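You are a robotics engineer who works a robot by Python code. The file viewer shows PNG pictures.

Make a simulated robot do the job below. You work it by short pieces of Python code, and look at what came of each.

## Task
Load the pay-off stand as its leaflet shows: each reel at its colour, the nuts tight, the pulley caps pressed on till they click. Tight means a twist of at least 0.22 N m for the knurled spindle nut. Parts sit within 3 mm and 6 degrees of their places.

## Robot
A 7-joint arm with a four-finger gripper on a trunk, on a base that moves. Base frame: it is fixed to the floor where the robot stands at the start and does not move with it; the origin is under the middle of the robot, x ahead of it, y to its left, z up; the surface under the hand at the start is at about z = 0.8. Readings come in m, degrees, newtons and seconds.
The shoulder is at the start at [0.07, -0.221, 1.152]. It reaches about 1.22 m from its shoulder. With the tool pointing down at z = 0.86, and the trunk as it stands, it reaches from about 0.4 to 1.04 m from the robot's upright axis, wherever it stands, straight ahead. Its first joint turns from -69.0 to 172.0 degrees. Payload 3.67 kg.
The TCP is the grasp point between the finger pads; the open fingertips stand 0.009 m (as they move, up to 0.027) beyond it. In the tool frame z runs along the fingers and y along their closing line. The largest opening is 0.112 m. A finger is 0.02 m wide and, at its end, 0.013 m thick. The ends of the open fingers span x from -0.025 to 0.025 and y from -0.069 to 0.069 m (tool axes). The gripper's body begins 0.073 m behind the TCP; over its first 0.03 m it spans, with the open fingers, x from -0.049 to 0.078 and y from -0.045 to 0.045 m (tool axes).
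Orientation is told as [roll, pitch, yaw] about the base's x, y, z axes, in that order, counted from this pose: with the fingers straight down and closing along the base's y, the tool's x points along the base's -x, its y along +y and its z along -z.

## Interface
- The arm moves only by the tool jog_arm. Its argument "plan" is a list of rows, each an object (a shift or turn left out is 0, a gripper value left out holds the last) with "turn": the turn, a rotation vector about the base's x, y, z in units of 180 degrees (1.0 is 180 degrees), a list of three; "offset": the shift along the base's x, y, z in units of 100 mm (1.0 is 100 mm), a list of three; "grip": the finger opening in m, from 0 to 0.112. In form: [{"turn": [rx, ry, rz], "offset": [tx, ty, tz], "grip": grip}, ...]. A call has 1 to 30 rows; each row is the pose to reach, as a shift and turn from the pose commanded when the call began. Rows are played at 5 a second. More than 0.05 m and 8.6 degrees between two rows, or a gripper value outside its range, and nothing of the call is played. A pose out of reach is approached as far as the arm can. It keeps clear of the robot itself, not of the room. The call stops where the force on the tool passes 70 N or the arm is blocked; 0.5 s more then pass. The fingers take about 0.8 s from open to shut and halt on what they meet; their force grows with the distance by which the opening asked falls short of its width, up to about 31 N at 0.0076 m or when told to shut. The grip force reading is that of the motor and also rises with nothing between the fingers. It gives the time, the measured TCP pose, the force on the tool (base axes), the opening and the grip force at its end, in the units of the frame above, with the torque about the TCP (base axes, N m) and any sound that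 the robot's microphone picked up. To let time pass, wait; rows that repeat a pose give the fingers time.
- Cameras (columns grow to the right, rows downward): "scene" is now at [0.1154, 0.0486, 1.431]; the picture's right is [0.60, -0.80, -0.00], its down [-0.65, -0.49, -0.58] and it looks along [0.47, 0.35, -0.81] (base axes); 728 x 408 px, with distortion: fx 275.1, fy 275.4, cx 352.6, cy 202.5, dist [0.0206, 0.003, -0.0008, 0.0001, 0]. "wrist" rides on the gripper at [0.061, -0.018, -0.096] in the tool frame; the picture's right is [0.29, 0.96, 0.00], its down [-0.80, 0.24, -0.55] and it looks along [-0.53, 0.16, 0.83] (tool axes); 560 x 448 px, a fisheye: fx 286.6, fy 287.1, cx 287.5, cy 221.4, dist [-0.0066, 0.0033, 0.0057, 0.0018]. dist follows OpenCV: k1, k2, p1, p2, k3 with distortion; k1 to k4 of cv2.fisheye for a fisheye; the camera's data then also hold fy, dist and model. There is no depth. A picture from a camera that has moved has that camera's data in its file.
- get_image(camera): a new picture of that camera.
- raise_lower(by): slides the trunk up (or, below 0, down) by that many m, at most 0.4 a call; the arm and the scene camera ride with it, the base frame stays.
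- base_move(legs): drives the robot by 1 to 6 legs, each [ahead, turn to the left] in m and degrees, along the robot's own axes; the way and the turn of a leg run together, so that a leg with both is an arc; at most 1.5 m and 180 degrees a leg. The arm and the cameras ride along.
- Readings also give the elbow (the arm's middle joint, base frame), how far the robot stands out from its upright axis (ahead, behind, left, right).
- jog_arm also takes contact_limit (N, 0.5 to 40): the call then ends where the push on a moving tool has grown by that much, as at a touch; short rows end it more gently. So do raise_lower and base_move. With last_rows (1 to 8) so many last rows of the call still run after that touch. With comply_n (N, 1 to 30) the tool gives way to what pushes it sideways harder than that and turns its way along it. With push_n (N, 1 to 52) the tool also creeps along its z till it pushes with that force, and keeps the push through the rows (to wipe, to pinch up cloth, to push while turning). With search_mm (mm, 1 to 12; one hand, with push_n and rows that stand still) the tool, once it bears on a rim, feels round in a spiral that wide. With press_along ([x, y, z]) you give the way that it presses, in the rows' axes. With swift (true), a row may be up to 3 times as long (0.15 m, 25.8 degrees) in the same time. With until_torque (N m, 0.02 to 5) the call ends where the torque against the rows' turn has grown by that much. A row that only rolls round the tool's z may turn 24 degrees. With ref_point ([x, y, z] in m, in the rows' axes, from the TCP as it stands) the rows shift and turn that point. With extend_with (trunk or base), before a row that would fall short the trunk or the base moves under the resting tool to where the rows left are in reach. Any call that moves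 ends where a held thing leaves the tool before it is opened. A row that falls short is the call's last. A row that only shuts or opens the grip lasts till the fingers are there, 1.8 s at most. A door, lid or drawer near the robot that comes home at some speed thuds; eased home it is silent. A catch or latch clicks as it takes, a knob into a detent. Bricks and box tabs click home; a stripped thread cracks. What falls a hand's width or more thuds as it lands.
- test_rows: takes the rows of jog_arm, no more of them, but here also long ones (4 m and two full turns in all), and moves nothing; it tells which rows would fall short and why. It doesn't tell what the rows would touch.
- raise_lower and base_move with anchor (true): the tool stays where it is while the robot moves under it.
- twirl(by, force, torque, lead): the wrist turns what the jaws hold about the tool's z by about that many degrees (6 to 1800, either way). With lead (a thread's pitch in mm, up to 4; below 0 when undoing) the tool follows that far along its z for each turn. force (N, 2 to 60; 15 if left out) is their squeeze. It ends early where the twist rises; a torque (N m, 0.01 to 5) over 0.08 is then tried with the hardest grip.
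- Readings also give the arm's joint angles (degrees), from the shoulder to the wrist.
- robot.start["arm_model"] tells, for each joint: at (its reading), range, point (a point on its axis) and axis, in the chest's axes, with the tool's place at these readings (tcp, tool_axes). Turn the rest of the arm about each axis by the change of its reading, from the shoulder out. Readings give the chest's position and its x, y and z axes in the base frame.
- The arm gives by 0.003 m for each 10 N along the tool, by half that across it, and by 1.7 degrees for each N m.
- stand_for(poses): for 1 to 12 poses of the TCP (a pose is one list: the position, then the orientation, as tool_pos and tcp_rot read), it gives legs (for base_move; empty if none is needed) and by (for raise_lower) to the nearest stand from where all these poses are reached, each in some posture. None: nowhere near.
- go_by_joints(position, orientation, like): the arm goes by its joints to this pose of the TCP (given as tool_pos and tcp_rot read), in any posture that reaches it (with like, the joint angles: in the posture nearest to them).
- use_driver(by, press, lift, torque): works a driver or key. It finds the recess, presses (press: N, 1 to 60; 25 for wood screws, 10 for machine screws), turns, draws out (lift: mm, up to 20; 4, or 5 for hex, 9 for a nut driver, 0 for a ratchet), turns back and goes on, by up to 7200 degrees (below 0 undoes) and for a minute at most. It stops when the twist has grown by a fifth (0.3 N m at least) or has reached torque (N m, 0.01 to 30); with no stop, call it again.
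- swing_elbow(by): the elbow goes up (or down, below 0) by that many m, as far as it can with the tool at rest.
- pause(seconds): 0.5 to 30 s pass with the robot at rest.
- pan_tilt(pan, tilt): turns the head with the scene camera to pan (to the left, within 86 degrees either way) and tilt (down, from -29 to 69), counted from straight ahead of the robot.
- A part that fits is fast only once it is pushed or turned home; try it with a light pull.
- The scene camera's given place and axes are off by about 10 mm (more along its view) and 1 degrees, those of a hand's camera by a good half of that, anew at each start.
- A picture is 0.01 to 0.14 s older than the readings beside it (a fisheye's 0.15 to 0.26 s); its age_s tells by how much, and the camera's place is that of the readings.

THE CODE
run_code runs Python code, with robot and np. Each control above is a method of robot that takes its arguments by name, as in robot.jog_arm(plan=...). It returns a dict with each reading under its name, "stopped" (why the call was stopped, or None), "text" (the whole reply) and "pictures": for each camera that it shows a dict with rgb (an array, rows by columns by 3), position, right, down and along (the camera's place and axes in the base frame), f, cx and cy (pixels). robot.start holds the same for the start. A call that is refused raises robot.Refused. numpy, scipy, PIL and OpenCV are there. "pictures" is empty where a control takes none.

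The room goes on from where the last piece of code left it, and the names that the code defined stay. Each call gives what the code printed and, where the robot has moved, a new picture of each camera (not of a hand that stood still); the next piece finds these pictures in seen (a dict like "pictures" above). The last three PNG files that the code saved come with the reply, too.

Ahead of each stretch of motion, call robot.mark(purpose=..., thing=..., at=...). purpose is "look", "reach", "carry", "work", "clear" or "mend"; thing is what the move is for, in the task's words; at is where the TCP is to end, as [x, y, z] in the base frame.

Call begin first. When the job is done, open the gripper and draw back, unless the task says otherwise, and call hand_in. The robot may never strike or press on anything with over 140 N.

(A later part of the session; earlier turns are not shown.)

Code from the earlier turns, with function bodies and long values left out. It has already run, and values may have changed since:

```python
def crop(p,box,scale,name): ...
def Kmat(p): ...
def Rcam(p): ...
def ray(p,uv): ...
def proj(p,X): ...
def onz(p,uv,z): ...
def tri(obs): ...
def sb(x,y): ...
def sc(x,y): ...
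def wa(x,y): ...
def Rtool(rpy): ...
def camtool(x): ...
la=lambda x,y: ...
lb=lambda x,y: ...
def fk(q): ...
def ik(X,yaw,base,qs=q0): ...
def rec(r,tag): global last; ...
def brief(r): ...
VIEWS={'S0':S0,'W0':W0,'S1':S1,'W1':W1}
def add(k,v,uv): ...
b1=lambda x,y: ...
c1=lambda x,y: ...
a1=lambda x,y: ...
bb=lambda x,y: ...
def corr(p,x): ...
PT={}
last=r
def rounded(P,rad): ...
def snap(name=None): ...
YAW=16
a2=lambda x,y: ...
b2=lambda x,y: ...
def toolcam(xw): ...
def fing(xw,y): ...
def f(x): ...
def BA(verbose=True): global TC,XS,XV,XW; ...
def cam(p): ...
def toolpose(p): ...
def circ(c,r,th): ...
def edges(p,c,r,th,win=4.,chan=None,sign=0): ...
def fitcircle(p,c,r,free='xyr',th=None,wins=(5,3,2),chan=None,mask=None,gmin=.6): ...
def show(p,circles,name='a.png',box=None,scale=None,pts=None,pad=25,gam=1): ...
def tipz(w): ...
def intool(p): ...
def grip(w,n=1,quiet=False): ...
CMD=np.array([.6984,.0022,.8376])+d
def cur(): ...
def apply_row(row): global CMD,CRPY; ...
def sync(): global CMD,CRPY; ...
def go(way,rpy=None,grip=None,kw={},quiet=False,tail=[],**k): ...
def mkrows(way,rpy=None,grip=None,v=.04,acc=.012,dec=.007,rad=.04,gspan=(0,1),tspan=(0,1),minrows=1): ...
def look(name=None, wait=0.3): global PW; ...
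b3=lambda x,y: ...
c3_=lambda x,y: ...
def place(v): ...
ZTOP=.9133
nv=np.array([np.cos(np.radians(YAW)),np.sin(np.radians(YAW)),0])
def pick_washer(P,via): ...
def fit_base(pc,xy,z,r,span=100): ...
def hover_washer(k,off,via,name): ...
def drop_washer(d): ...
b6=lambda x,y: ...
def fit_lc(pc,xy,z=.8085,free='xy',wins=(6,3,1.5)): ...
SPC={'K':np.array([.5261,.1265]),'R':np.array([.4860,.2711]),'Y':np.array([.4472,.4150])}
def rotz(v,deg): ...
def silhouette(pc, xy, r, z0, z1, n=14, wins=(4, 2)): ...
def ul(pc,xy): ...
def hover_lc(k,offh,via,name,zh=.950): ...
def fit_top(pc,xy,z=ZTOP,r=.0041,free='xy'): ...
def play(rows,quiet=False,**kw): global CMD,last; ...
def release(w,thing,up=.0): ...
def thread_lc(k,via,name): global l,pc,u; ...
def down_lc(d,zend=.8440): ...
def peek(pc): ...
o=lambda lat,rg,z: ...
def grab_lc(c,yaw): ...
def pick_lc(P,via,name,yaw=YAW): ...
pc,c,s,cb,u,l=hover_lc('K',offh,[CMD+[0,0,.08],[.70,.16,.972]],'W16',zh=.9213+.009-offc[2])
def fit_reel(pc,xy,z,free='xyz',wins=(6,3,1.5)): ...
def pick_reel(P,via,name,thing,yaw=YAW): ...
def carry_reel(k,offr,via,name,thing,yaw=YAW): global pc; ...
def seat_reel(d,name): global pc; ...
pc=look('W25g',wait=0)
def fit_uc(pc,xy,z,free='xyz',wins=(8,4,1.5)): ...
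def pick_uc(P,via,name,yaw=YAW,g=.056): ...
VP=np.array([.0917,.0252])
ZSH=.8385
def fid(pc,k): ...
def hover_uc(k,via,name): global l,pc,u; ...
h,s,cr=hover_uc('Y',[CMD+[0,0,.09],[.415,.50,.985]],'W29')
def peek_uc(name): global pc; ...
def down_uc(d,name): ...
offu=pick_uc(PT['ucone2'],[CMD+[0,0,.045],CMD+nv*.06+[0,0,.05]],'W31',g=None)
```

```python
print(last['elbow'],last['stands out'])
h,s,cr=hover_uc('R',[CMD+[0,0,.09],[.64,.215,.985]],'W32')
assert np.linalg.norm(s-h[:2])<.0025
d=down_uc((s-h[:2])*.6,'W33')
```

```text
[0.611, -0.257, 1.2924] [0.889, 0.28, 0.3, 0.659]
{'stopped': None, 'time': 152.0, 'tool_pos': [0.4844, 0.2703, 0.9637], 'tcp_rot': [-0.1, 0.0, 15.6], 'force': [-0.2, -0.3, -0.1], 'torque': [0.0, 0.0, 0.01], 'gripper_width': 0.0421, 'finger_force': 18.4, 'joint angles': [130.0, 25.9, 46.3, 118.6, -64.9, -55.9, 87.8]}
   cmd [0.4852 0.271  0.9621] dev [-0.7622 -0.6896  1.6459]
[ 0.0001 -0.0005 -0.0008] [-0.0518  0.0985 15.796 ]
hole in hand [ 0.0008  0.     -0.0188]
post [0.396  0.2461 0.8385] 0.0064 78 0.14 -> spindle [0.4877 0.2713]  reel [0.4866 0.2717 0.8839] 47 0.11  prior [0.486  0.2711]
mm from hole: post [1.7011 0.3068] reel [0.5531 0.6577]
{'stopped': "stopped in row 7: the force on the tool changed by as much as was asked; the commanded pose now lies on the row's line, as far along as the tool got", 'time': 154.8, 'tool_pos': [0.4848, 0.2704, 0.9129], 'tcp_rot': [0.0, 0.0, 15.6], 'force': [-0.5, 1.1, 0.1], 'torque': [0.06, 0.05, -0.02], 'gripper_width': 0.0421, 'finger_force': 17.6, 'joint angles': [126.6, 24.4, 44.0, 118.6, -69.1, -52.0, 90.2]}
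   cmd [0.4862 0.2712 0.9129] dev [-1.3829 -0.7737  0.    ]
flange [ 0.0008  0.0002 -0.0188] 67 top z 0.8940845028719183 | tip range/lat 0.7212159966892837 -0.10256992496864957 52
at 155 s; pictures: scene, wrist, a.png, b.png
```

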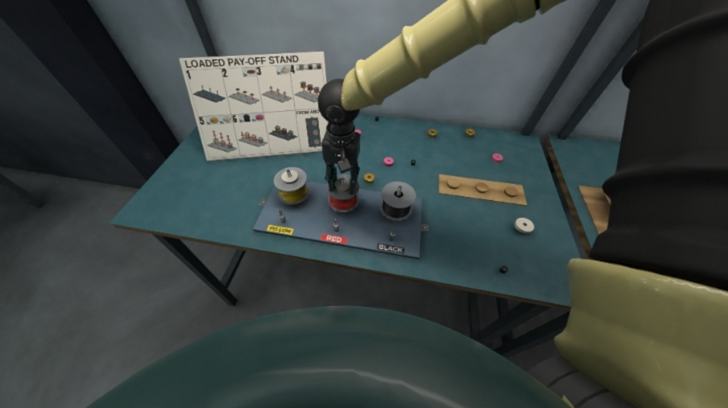

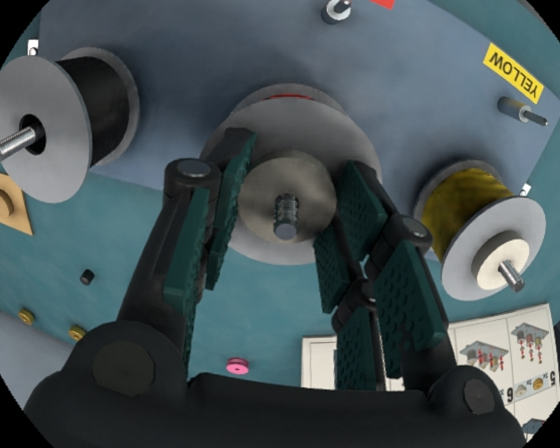

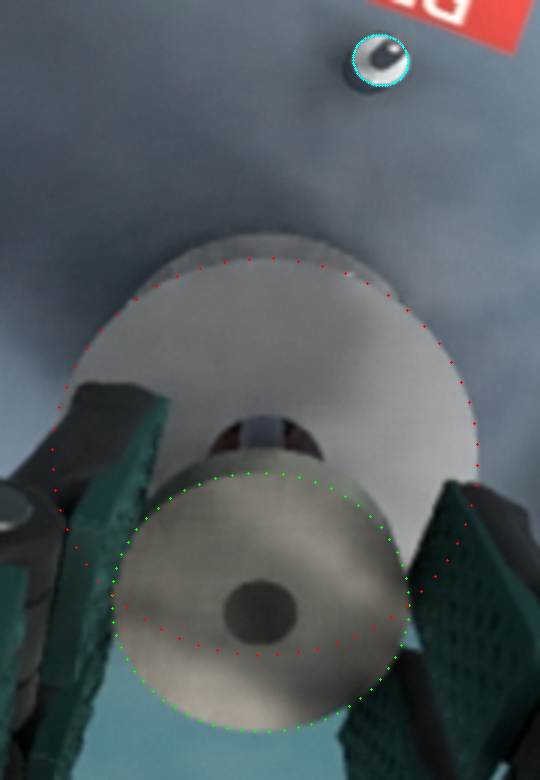

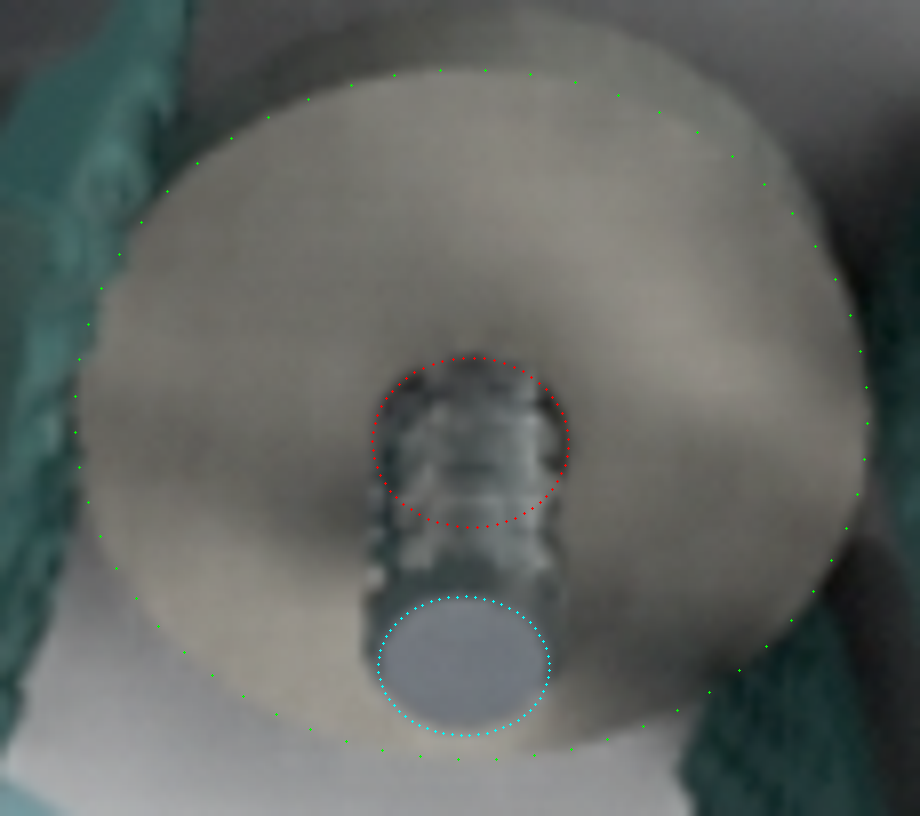

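```python
release(.056,'upper cone')
offu=pick_uc(PT['ucone1'],[CMD+[0,0,.045],CMD+nv*.05+[0,0,.055],[.60,-.05,.955]],'W34',g=None)
print(last['elbow'],last['stands out'])
```

```text
{'stopped': None, 'time': 160.3, 'tool_pos': [0.6282, -0.2038, 0.8741], 'tcp_rot': [0.0, -0.1, 15.8], 'force': [-0.3, 0.8, -0.1], 'torque': [-0.03, 0.01, -0.03], 'gripper_width': 0.0559, 'finger_force': 0.1, 'joint angles': [145.3, 101.4, 33.6, 126.3, -98.7, -94.1, 46.4]}
   cmd [ 0.629  -0.2037  0.876 ] dev [-0.8081 -0.1076 -1.9   ]
flange [ 0.6292 -0.2029  0.822 ] 85 0.11 hole [ 0.6292 -0.2028  0.822 ] 90 0.13
{'stopped': None, 'time': 162.4, 'tool_pos': [0.6294, -0.2028, 0.842], 'tcp_rot': [0.2, -0.1, 16.0], 'force': [0.2, 0.5, -0.3], 'torque': [0.0, -0.04, 0.0], 'gripper_width': 0.0409, 'finger_force': 15.0, 'joint angles': [143.5, 100.8, 30.6, 125.6, -100.7, -89.8, 46.4]}
   cmd [ 0.6292 -0.2029  0.8406] dev [0.1862 0.1144 1.3842]
flange [ 0.629  -0.2028  0.8201] 50 0.21 hole [ 0.629  -0.2028  0.8201] 90 0.19
in hand [-0.0002  0.0001 -0.0205] [-0.0002  0.0001 -0.0205]
[0.3728, -0.6118, 1.0735] [0.537, 0.28, 0.3, 0.824]
at 162 s; pictures: scene, wrist, b.png, a.png
```

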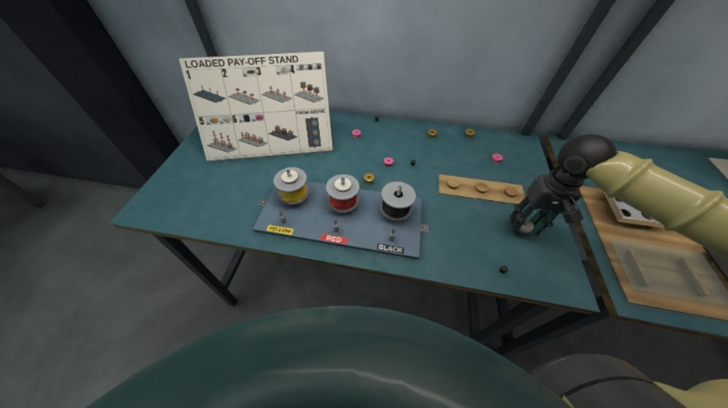

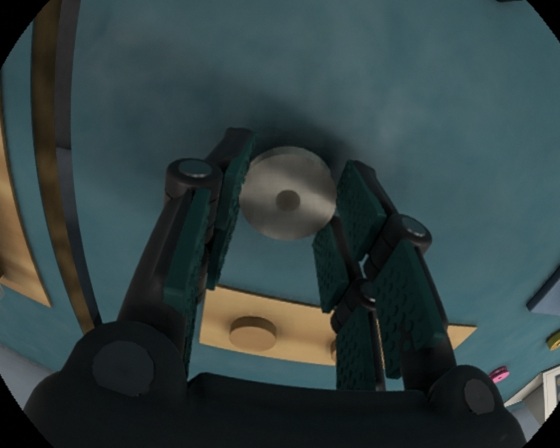

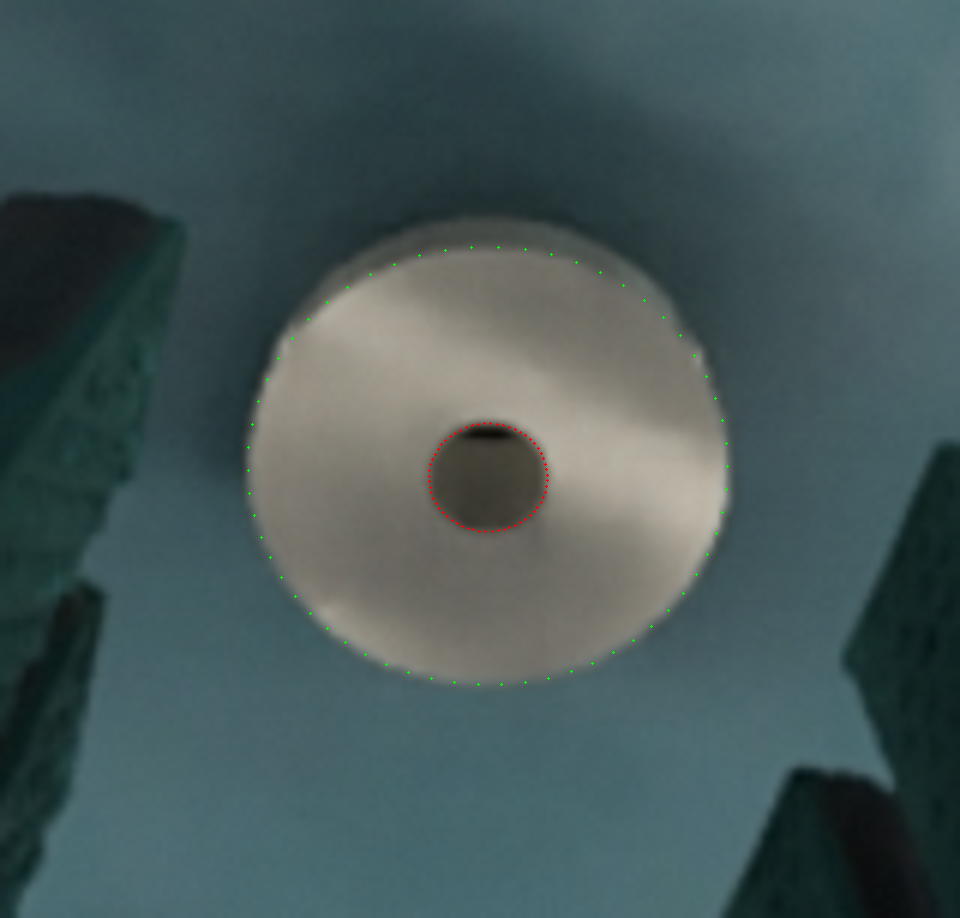

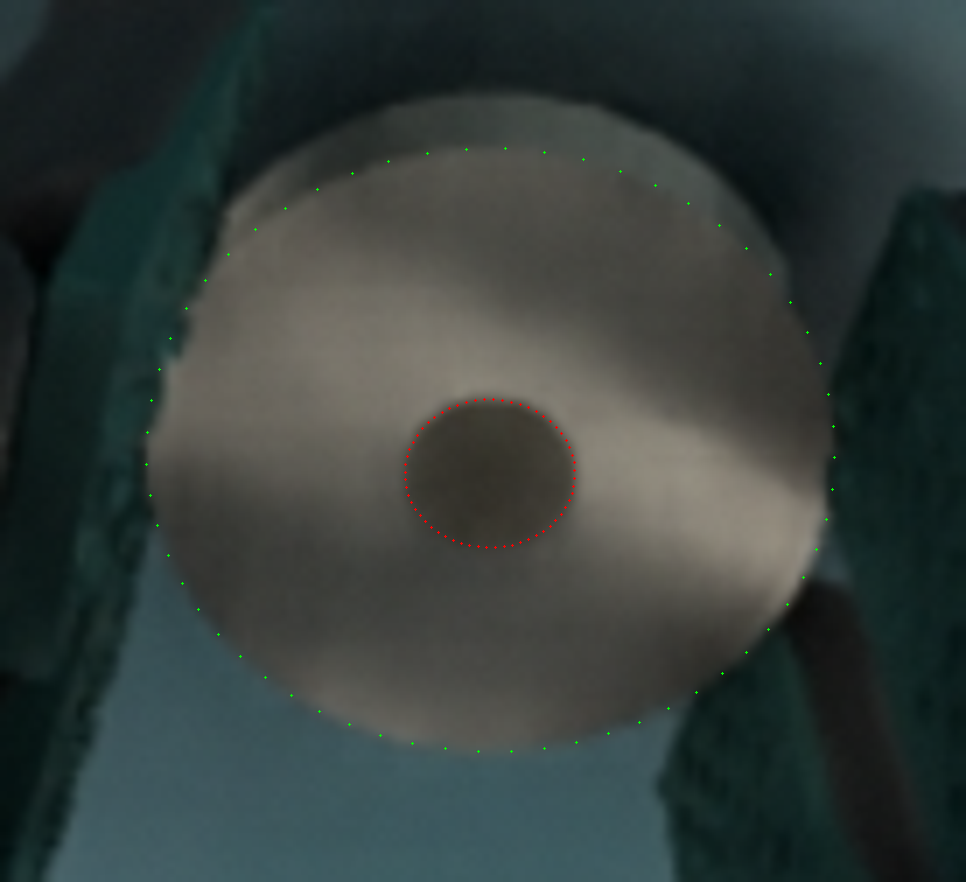

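```python
h,s,cr=hover_uc('K',[CMD+[0,0,.09],[.575,-.03,.987]],'W35')
print(last['elbow'])
assert np.linalg.norm(s-h[:2])<.0025
d=down_uc((s-h[:2])*.6,'W36')
```

```text
{'stopped': None, 'time': 166.1, 'tool_pos': [0.5244, 0.1255, 0.9642], 'tcp_rot': [0.1, -0.1, 16.0], 'force': [0.3, -0.1, -0.2], 'torque': [0.0, -0.01, 0.0], 'gripper_width': 0.0409, 'finger_force': 15.0, 'joint angles': [131.3, 47.4, 45.3, 128.0, -74.8, -65.1, 83.4]}
   cmd [0.5263 0.1264 0.9638] dev [-1.9207 -0.8661  0.4047]
[-0.0021 -0.0014  0.0013] [ 0.2076  0.095  15.963 ]
hole in hand [-0.0001  0.0001 -0.0205]
post [0.4353 0.1018 0.8385] 0.0064 77 0.1 -> spindle [0.527 0.127]  reel [0.5274 0.1268 0.8844] 48 0.09  prior [0.5261 0.1265]
mm from hole: post [0.8254 0.5291] reel [1.2414 0.3033]
[0.5607, -0.3151, 1.3793]
{'stopped': None, 'time': 168.6, 'tool_pos': [0.5254, 0.1266, 0.9151], 'tcp_rot': [0.2, -0.1, 16.0], 'force': [-0.5, 0.9, 1.1], 'torque': [-0.02, 0.01, 0.02], 'gripper_width': 0.0409, 'finger_force': 14.6, 'joint angles': [127.4, 46.1, 43.0, 127.9, -79.7, -61.1, 85.5]}
   cmd [0.5268 0.1267 0.913 ] dev [-1.4159 -0.0836  2.1047]
flange [-0.0002  0.0001 -0.0202] 58 top z 0.8927529726484568 | tip range/lat -1.5356543077661193 -0.4680068976556318 54
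at 169 s; pictures: scene, wrist, a.png, b.png
```

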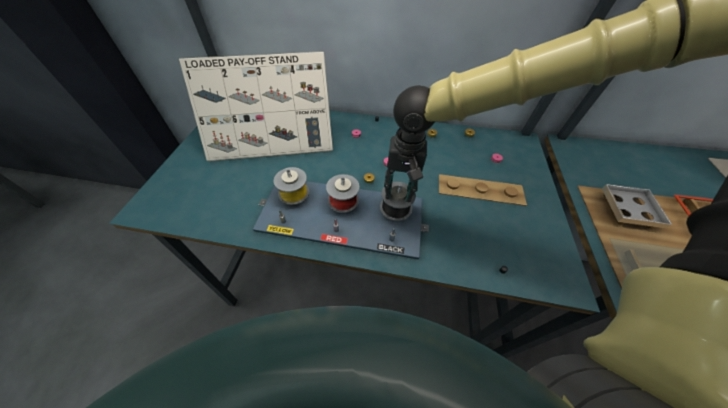

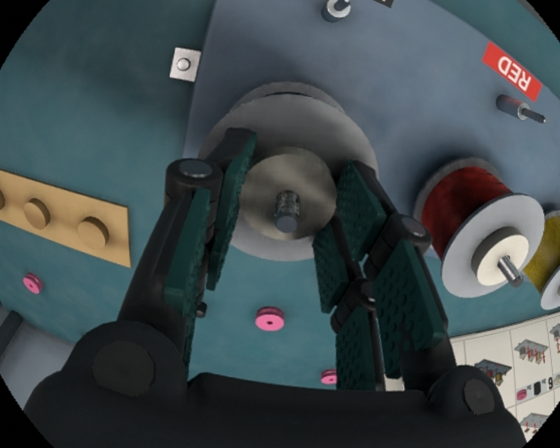

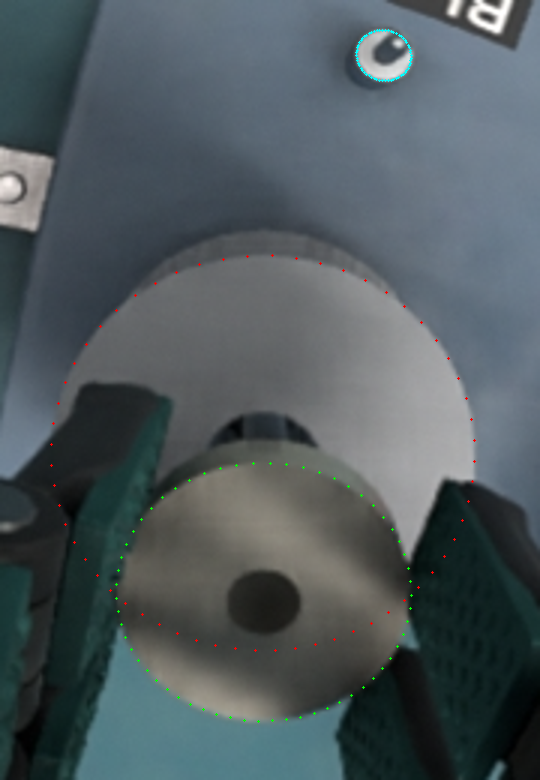

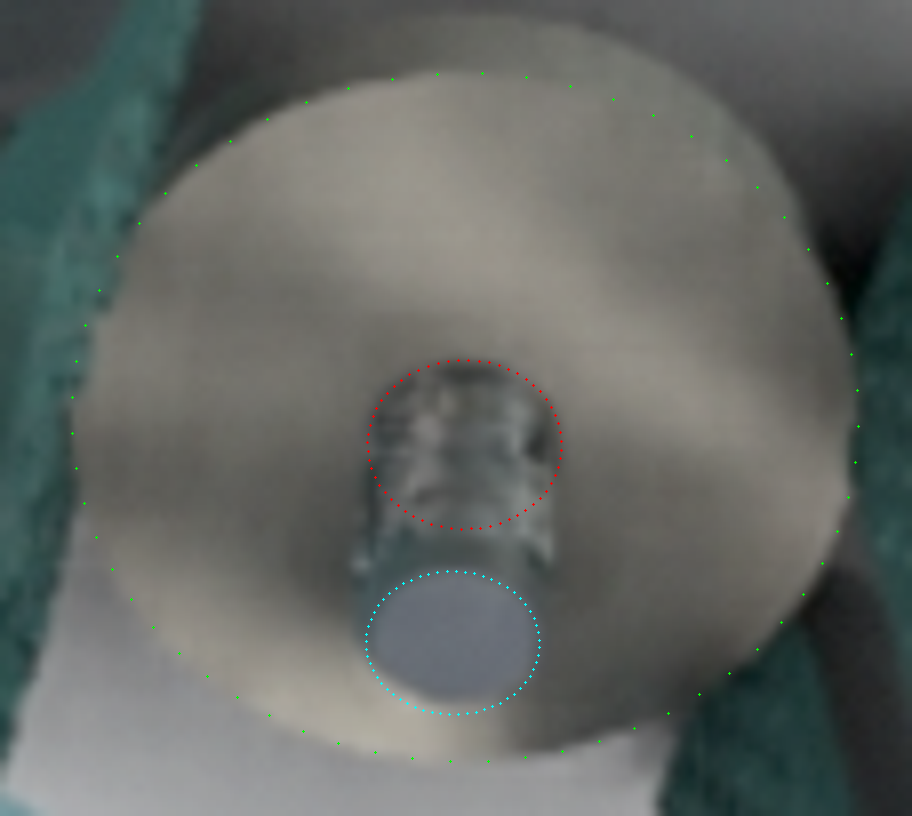

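```python
release(.054,'upper cone')
CMD[2]+=.0007
P=PT['nut3']
robot.mark(purpose='reach',thing='knurled spindle nut',at=[P[0],P[1],.832])
r=go([CMD+[0,0,.04],CMD+nv*.06+[0,0,.045],[P[0],P[1],.93],[P[0],P[1],.868]],YAW,grip=.044,gspan=(.4,.8),rad=.04)
pc=look('W37',wait=0);print(pc['dev'],pc['rpy'])
h,rh,j=fitcircle(pc,P,.0045,wins=(5,2,1.5),chan=[-.577]*3);print(h,rh,j['n'],j['med'])
c,rn,i=fitcircle(pc,h,.016,wins=(4,2,1.5),chan=[.7,.5,-.2],gmin=1);print(c,rn,i['n'],i['med'])
show(pc,[(c,rn),(h,rh)],pad=20)
crop(VIEWS['W13'],(0,270,130,370),8,'b.png')
crop(VIEWS['W31g'],(40,240,300,340),6,'c.png')
```

```text
{'stopped': None, 'time': 171.7, 'tool_pos': [0.6104, 0.2448, 0.8674], 'tcp_rot': [0.0, -0.2, 16.0], 'force': [-0.2, -0.5, -0.2], 'torque': [-0.02, 0.0, 0.0], 'gripper_width': 0.044, 'finger_force': 0.0, 'joint angles': [117.1, 33.7, 46.5, 108.1, -74.7, -58.3, 78.2]}
   cmd [0.611  0.2449 0.868 ] dev [-0.5591 -0.1329 -0.6   ]
[-0.0025 -0.0008 -0.0005] [-0.0137 -0.0839 16.0657]
[0.6108 0.2453 0.8142] 0.005280913046216301 88 0.22
[0.611  0.2453 0.8142] 0.016123594645897354 88 0.25
at 172 s; pictures: scene, wrist, a.png, b.png, c.png
```

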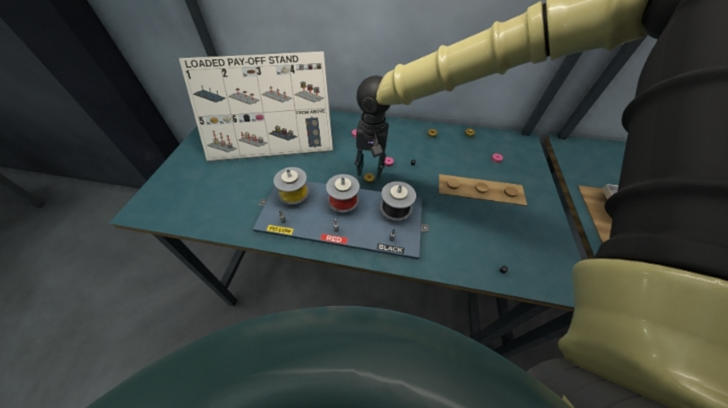

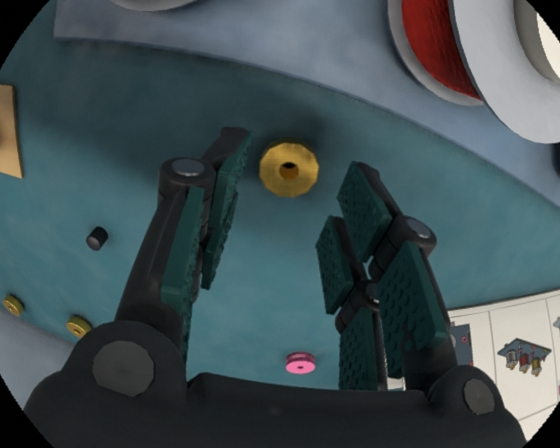

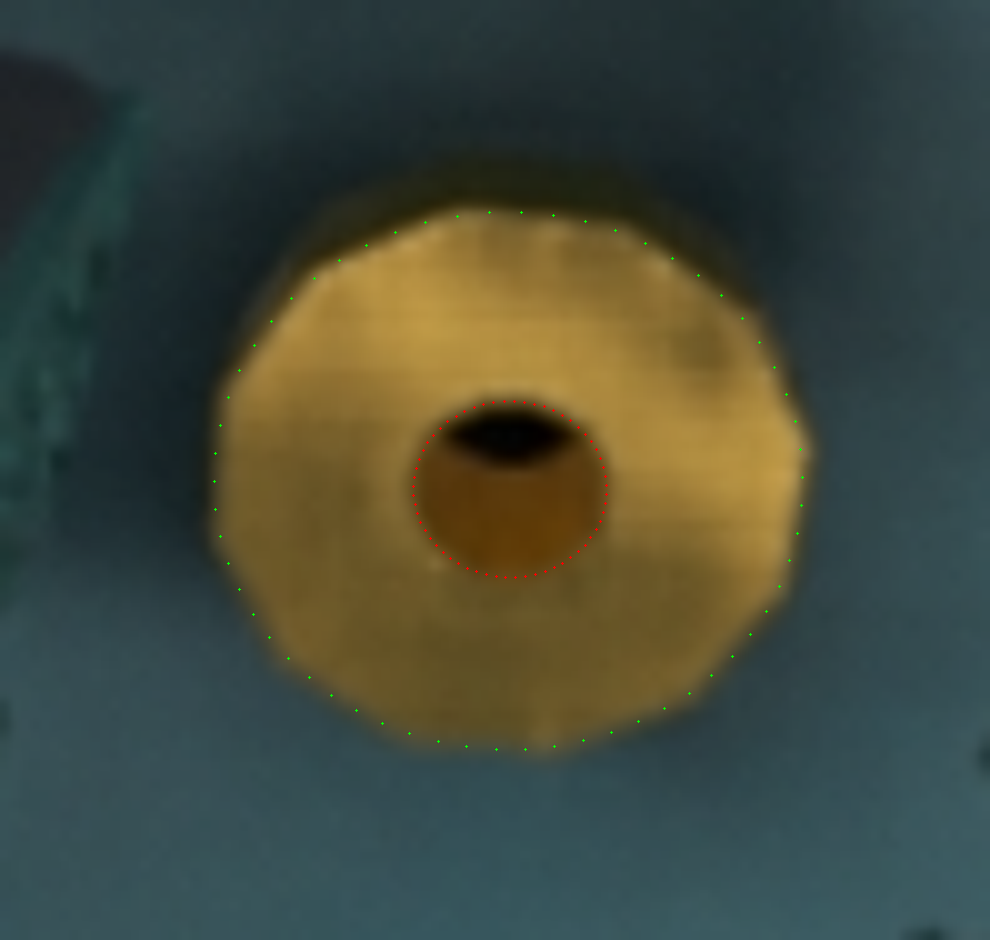

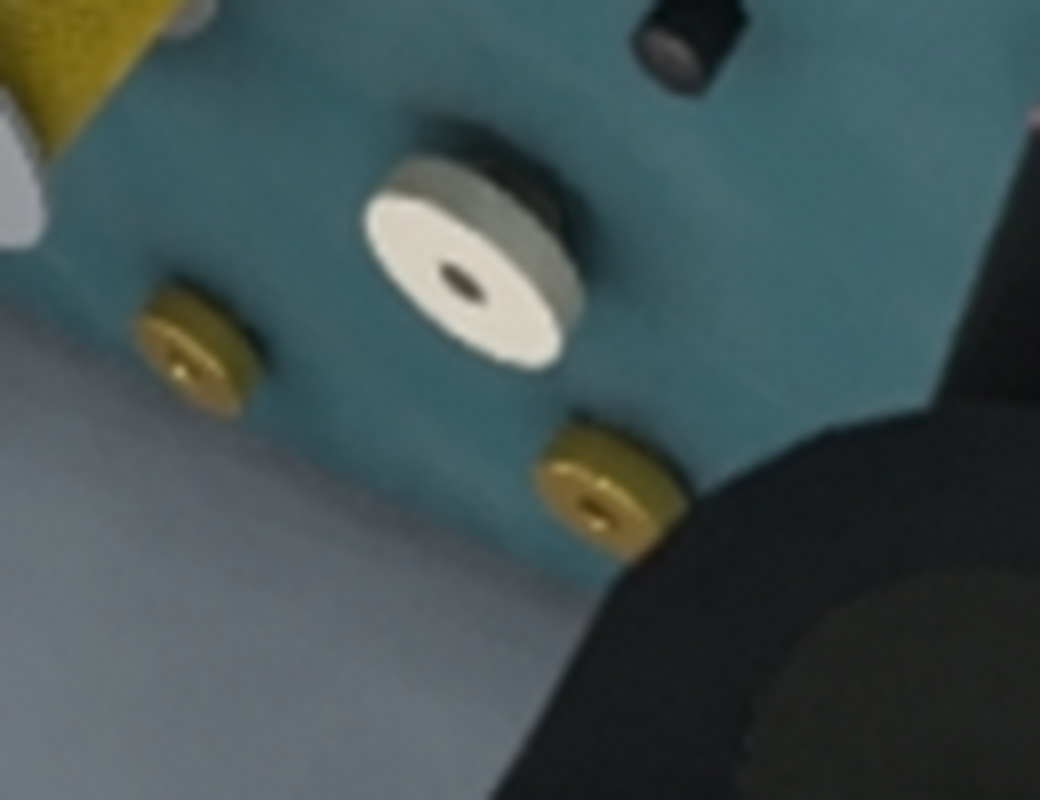

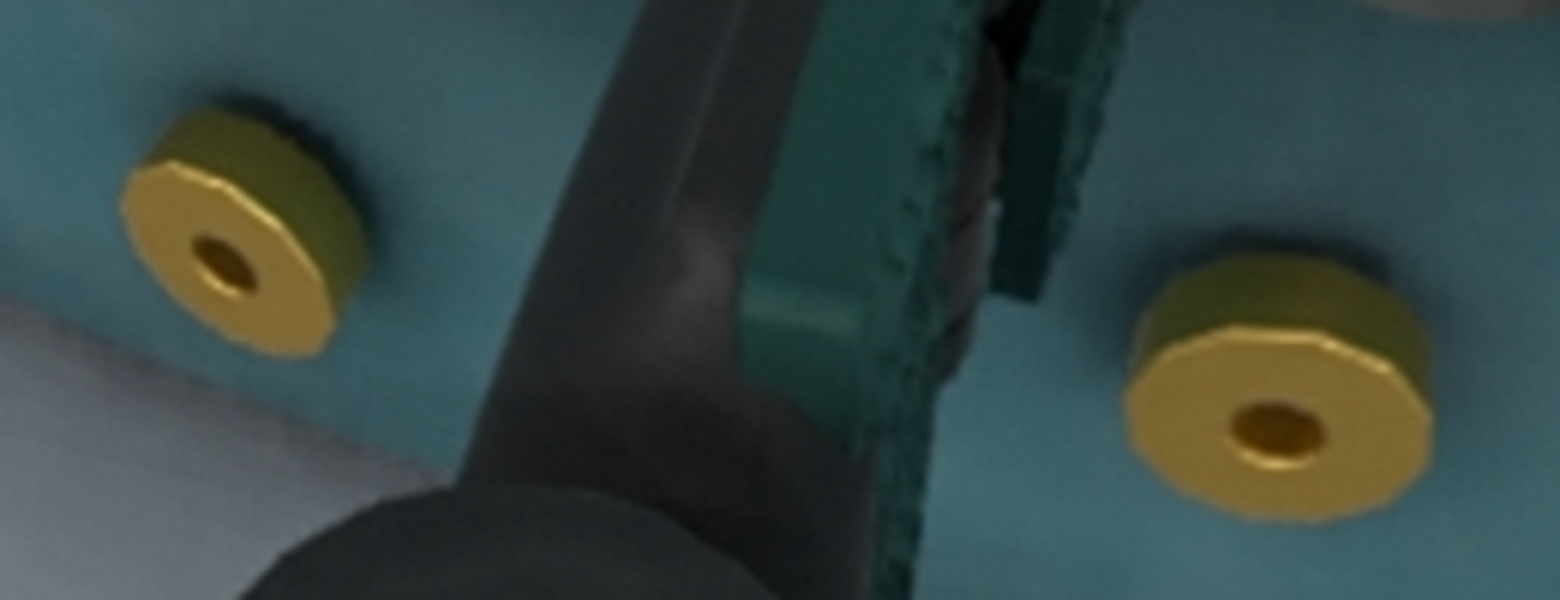

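```python
ZN=.8145;RN=.0161
def fit_nut(pc,xy,z,free='xyz',wins=(6,3,1.5)):
    h,_,j=fitcircle(pc,[xy[0],xy[1],z],.0053,free='xy',wins=wins,chan=[-.577]*3)
    c,_,i=fitcircle(pc,h,RN,free=free,wins=(3,2,1.5),chan=[.7,.5,-.2],gmin=.7)
    h,_,j=fitcircle(pc,c,.0053,free='xy',wins=(2,1.5),chan=[-.577]*3)
    print('nut',c,i['n'],i['med'],'hole',h,j['n'],j['med']);return c,h,i
def grab_nut(c,name,yaw=YAW):
    z=c[2]+.0170
    r=go([[c[0],c[1],z+.018],[c[0],c[1],z]],yaw,rad=.008,dec=.008,tail=[.034,.023,.023])
    pc=look(name,wait=0)
    c,h,i=fit_nut(pc,CMD,z-.017,wins=(4,2,1.5));print('in hand',c-CMD,h-CMD)
    show(pc,[(c,RN),(h,.0053)],pad=20);return h-CMD
offn=grab_nut([.6109,.2453,.8143],'W37g')
```

```text
{'stopped': None, 'time': 174.2, 'tool_pos': [0.6104, 0.2441, 0.8317], 'tcp_rot': [0.0, -0.2, 16.0], 'force': [-0.4, 1.1, 0.4], 'torque': [-0.02, -0.02, 0.0], 'gripper_width': 0.0321, 'finger_force': 30.5, 'joint angles': [114.4, 33.1, 45.7, 107.5, -77.1, -56.1, 79.3]}
   cmd [0.6109 0.2453 0.8313] dev [-0.5 -1.2  0.4]
nut [0.6109 0.2449 0.8175] 71 0.35 hole [0.6106 0.2446 0.8175] 66 0.4
in hand [-0.     -0.0004 -0.0138] [-0.0003 -0.0007 -0.0138]
at 174 s; pictures: scene, wrist, a.png
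```

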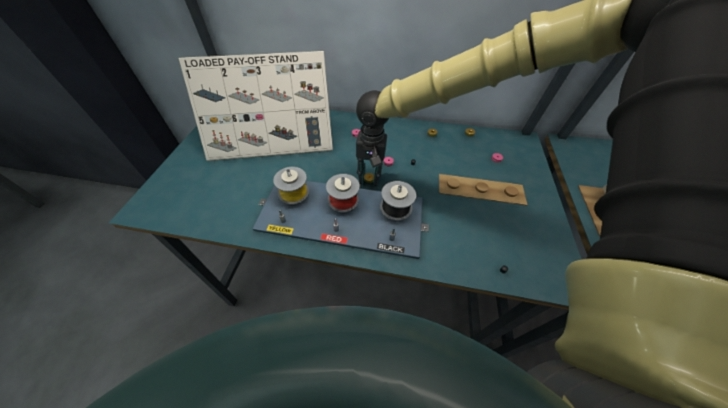

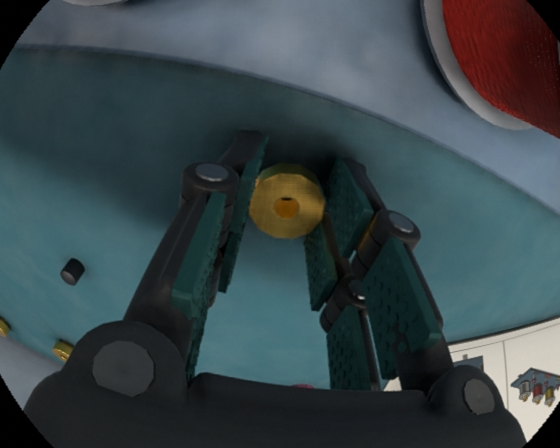

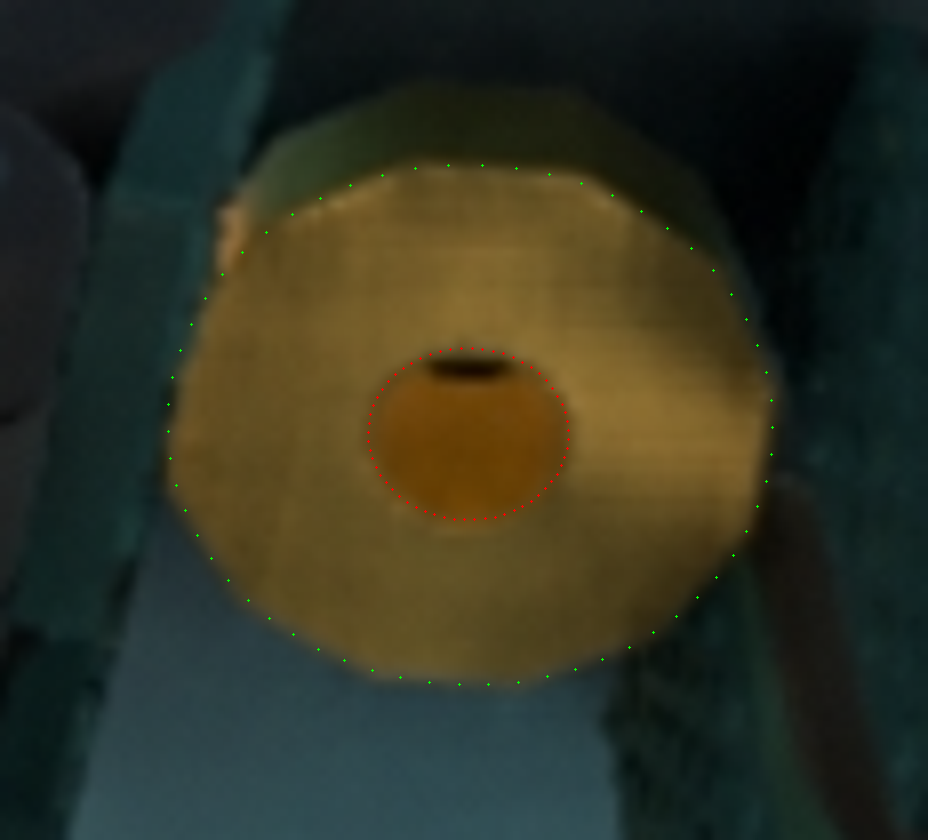

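```python
def bycmd(v,cmd):
    p=VIEWS[v];pos,R=toolpose(p);q=cam(p);q['position']=q['position']-pos+np.array(cmd);return q,pos
qa,pa=bycmd('W37',[.611,.2449,.868]);qb,pb=bycmd('W37g',CMD);print(pa,pb)
for q,nm in((qa,'a.png'),(qb,'b.png')):
    a=np.arctan2(*(q['position'][:2]-SPC['R'])[::-1])
    cr,_,j=fitcircle(q,[*SPC['R'],.8262],.038,free='xyz',th=a+np.radians(np.linspace(-60,60,50)),wins=(5,2,1.5),chan=[.8,-.5,-.5],gmin=.5)
    cr2,_,j2=fitcircle(q,[*SPC['R'],.8262],.045,free='xyz',th=a+np.radians(np.linspace(-70,70,50)),wins=(3,2,1.5),gmin=.5)
    print(cr,j['n'],j['med'],cr2,j2['n'],j2['med'])
    show(q,[(cr,.038),(cr2,.045),(PT['cap1'],.006),(PT['nut2'],.016),(PT['pink3'],.016)],box=(0,0,560,400),scale=3,name=nm,gam=.7)
```

```text
[0.6085 0.2442 0.8675] [0.6088 0.2448 0.8309]
[0.4875 0.2702 0.8279] 37 0.09 [0.4865 0.2707 0.8256] 42 0.15
[0.4886 0.2701 0.8312] 39 0.12 [0.487  0.2718 0.8275] 44 0.14
at 174 s; pictures: a.png, b.png
```

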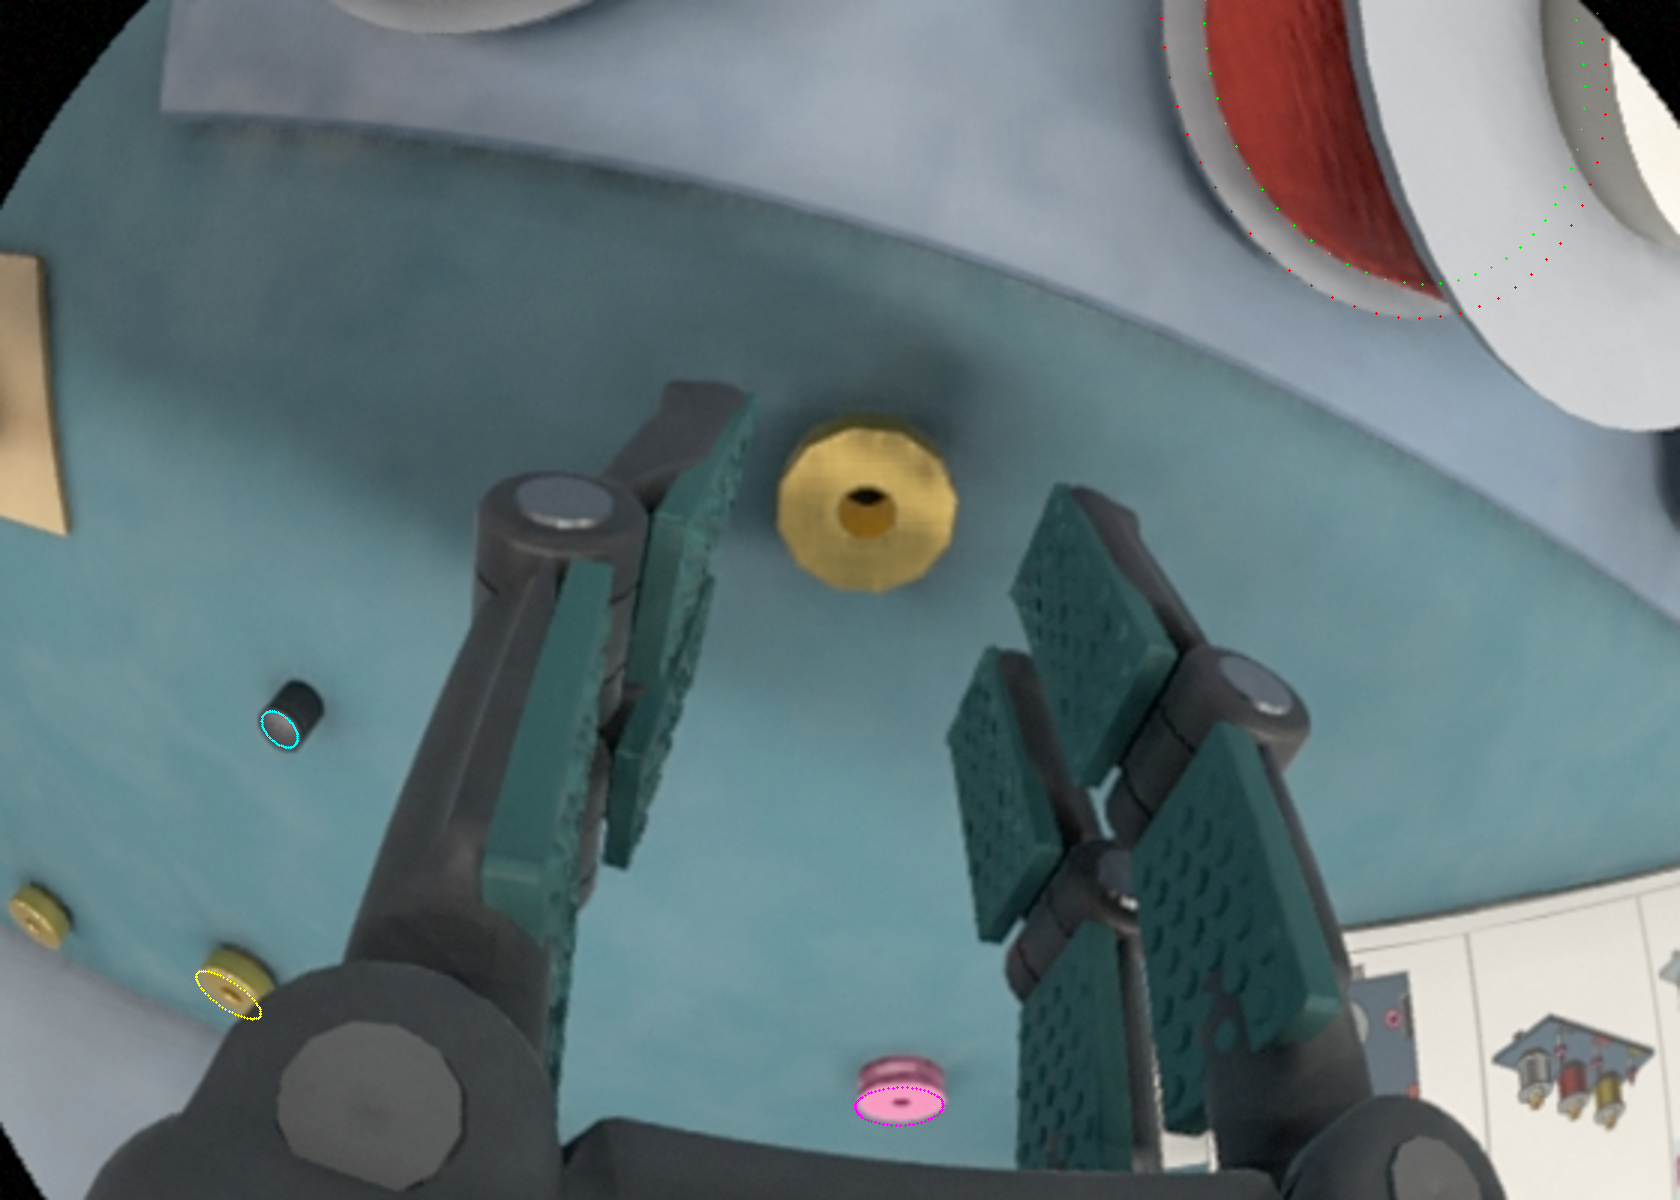

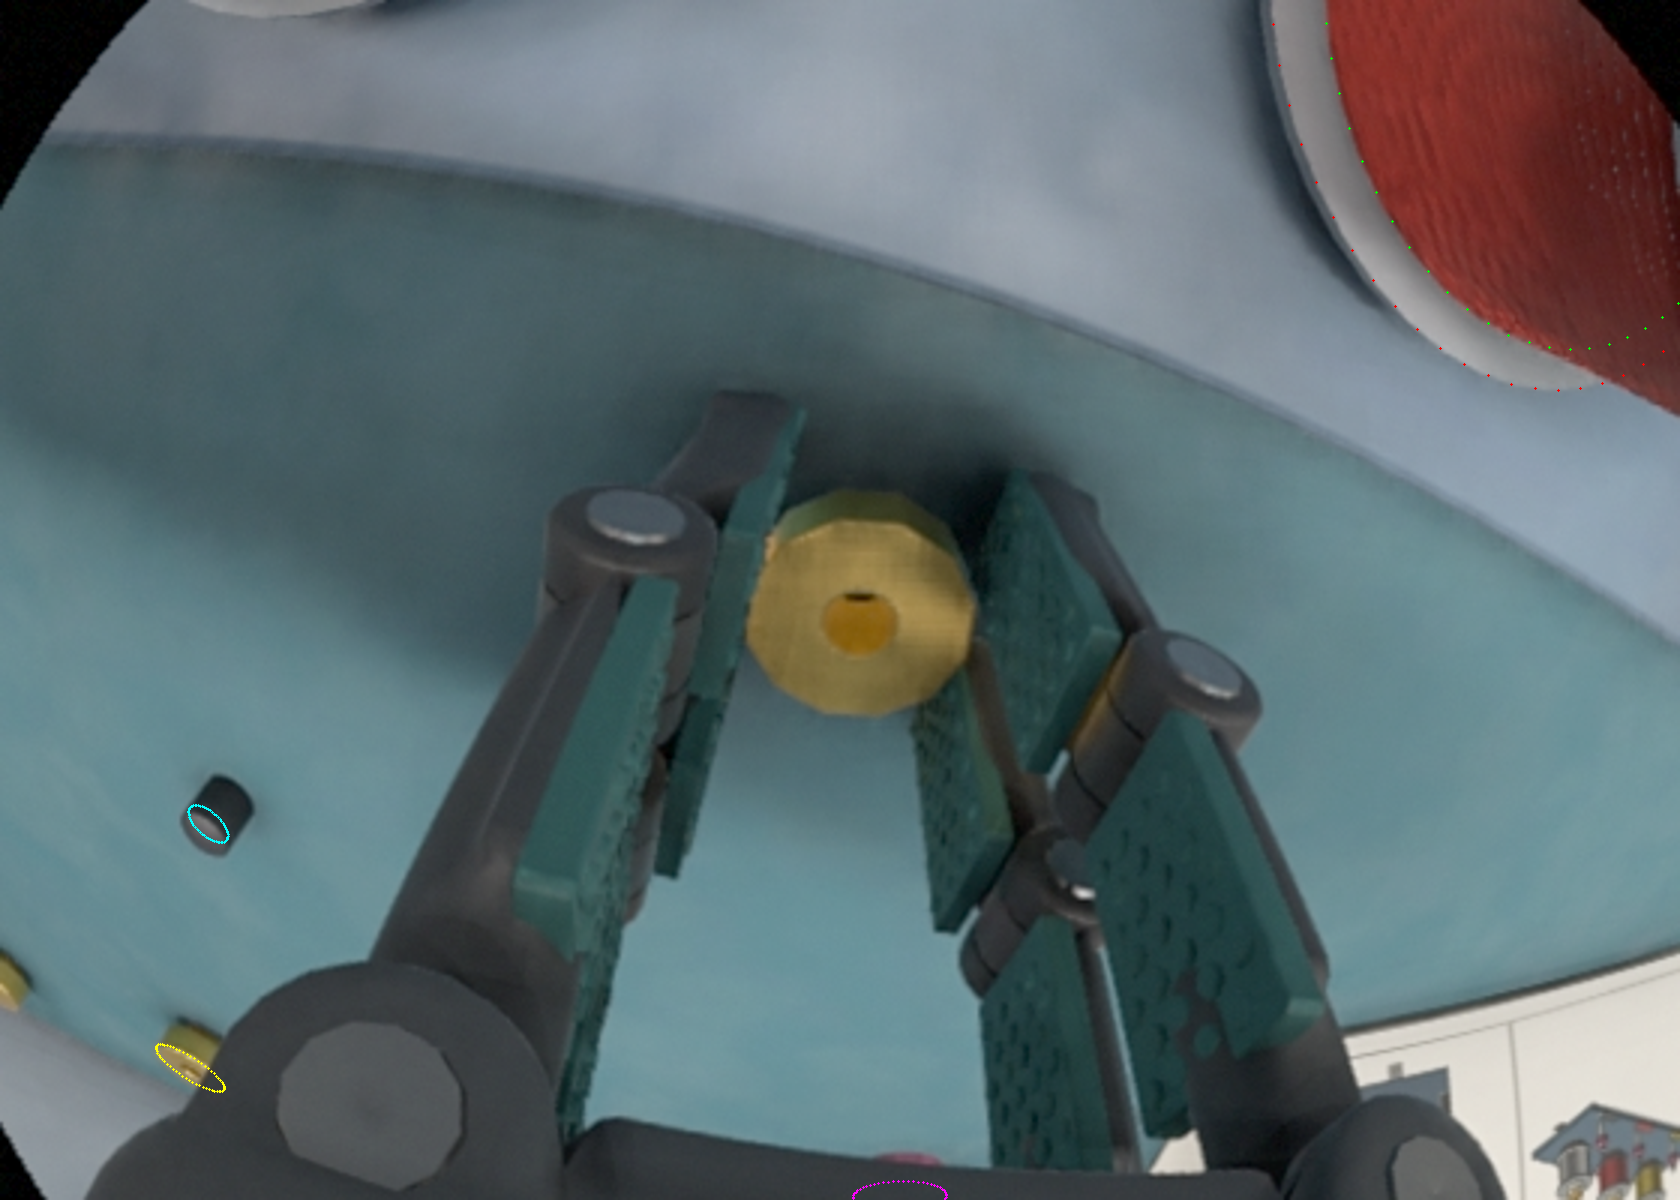

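```python
offn=np.array([.0003,-.0002,-.0145])
def hover_nut(k,via,name,yaw=YAW):
    global pc,u,l
    robot.mark(purpose='carry',thing='knurled spindle nut',at=[*SPC[k],.942])
    xy=SPC[k]-offn[:2];zh=.9143+.007+.015-offn[2]
    r=go(via+[[*xy,zh+.02],[*xy,zh]],yaw,rad=.04)
    pc=look(name,wait=0);print(pc['dev'],pc['rpy'])
    c,h,i=fit_nut(pc,CMD+offn,CMD[2]+offn[2],wins=(3,2,1.5));print('in hand',c-CMD)
    s,cr,cs,rs=fid(pc,k);u,l=ul(pc,s)
    a=np.arctan2(*(pc['position'][:2]-SPC[k])[::-1])
    cu,_,j=fitcircle(pc,[*SPC[k],.894],.022,free='xy',th=a+np.radians(np.linspace(-80,80,40)),wins=(4,2,1.5),chan=[.577]*3,gmin=1)
    print('mm from hole: post',(s-c[:2])*1000,'reel',(cr-c)[:2]*1000,'cone',(cu-c)[:2]*1000,j['n'])
    show(pc,[(c,RN),(cu,.022),([*s,.894],.005),([*s,.9143],.0041)],box=(230,110,350,250));return c,s,cu
c,s,cu=hover_nut('Y',[CMD+[0,0,.10],[.55,.345,.975]],'W38')
```

```text
{'stopped': None, 'time': 177.2, 'tool_pos': [0.4455, 0.4156, 0.9513], 'tcp_rot': [0.0, -0.2, 16.0], 'force': [0.3, 0.3, -0.7], 'torque': [0.02, 0.0, -0.03], 'gripper_width': 0.0321, 'finger_force': 31.0, 'joint angles': [119.7, 14.1, 57.2, 104.5, -65.1, -61.5, 92.4]}
   cmd [0.4469 0.4152 0.9508] dev [-1.4  0.4  0.5]
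[-0.0009  0.001  -0.0008] [ 0.1514 -0.0334 15.9978]
nut [0.4481 0.4156 0.9339] 64 0.37 hole [0.4484 0.4156 0.9339] 74 0.22
in hand [ 0.0012  0.0004 -0.0169]
post [0.3565 0.3912 0.8385] 0.0063 80 0.13 -> spindle [0.4482 0.4164]  reel [0.4465 0.4154 0.8828] 46 0.11  prior [0.4472 0.415 ]
mm from hole: post [0.0265 0.8051] reel [-1.6292 -0.2145] cone [-0.8542 -0.2218] 24
at 177 s; pictures: scene, wrist, a.png
```

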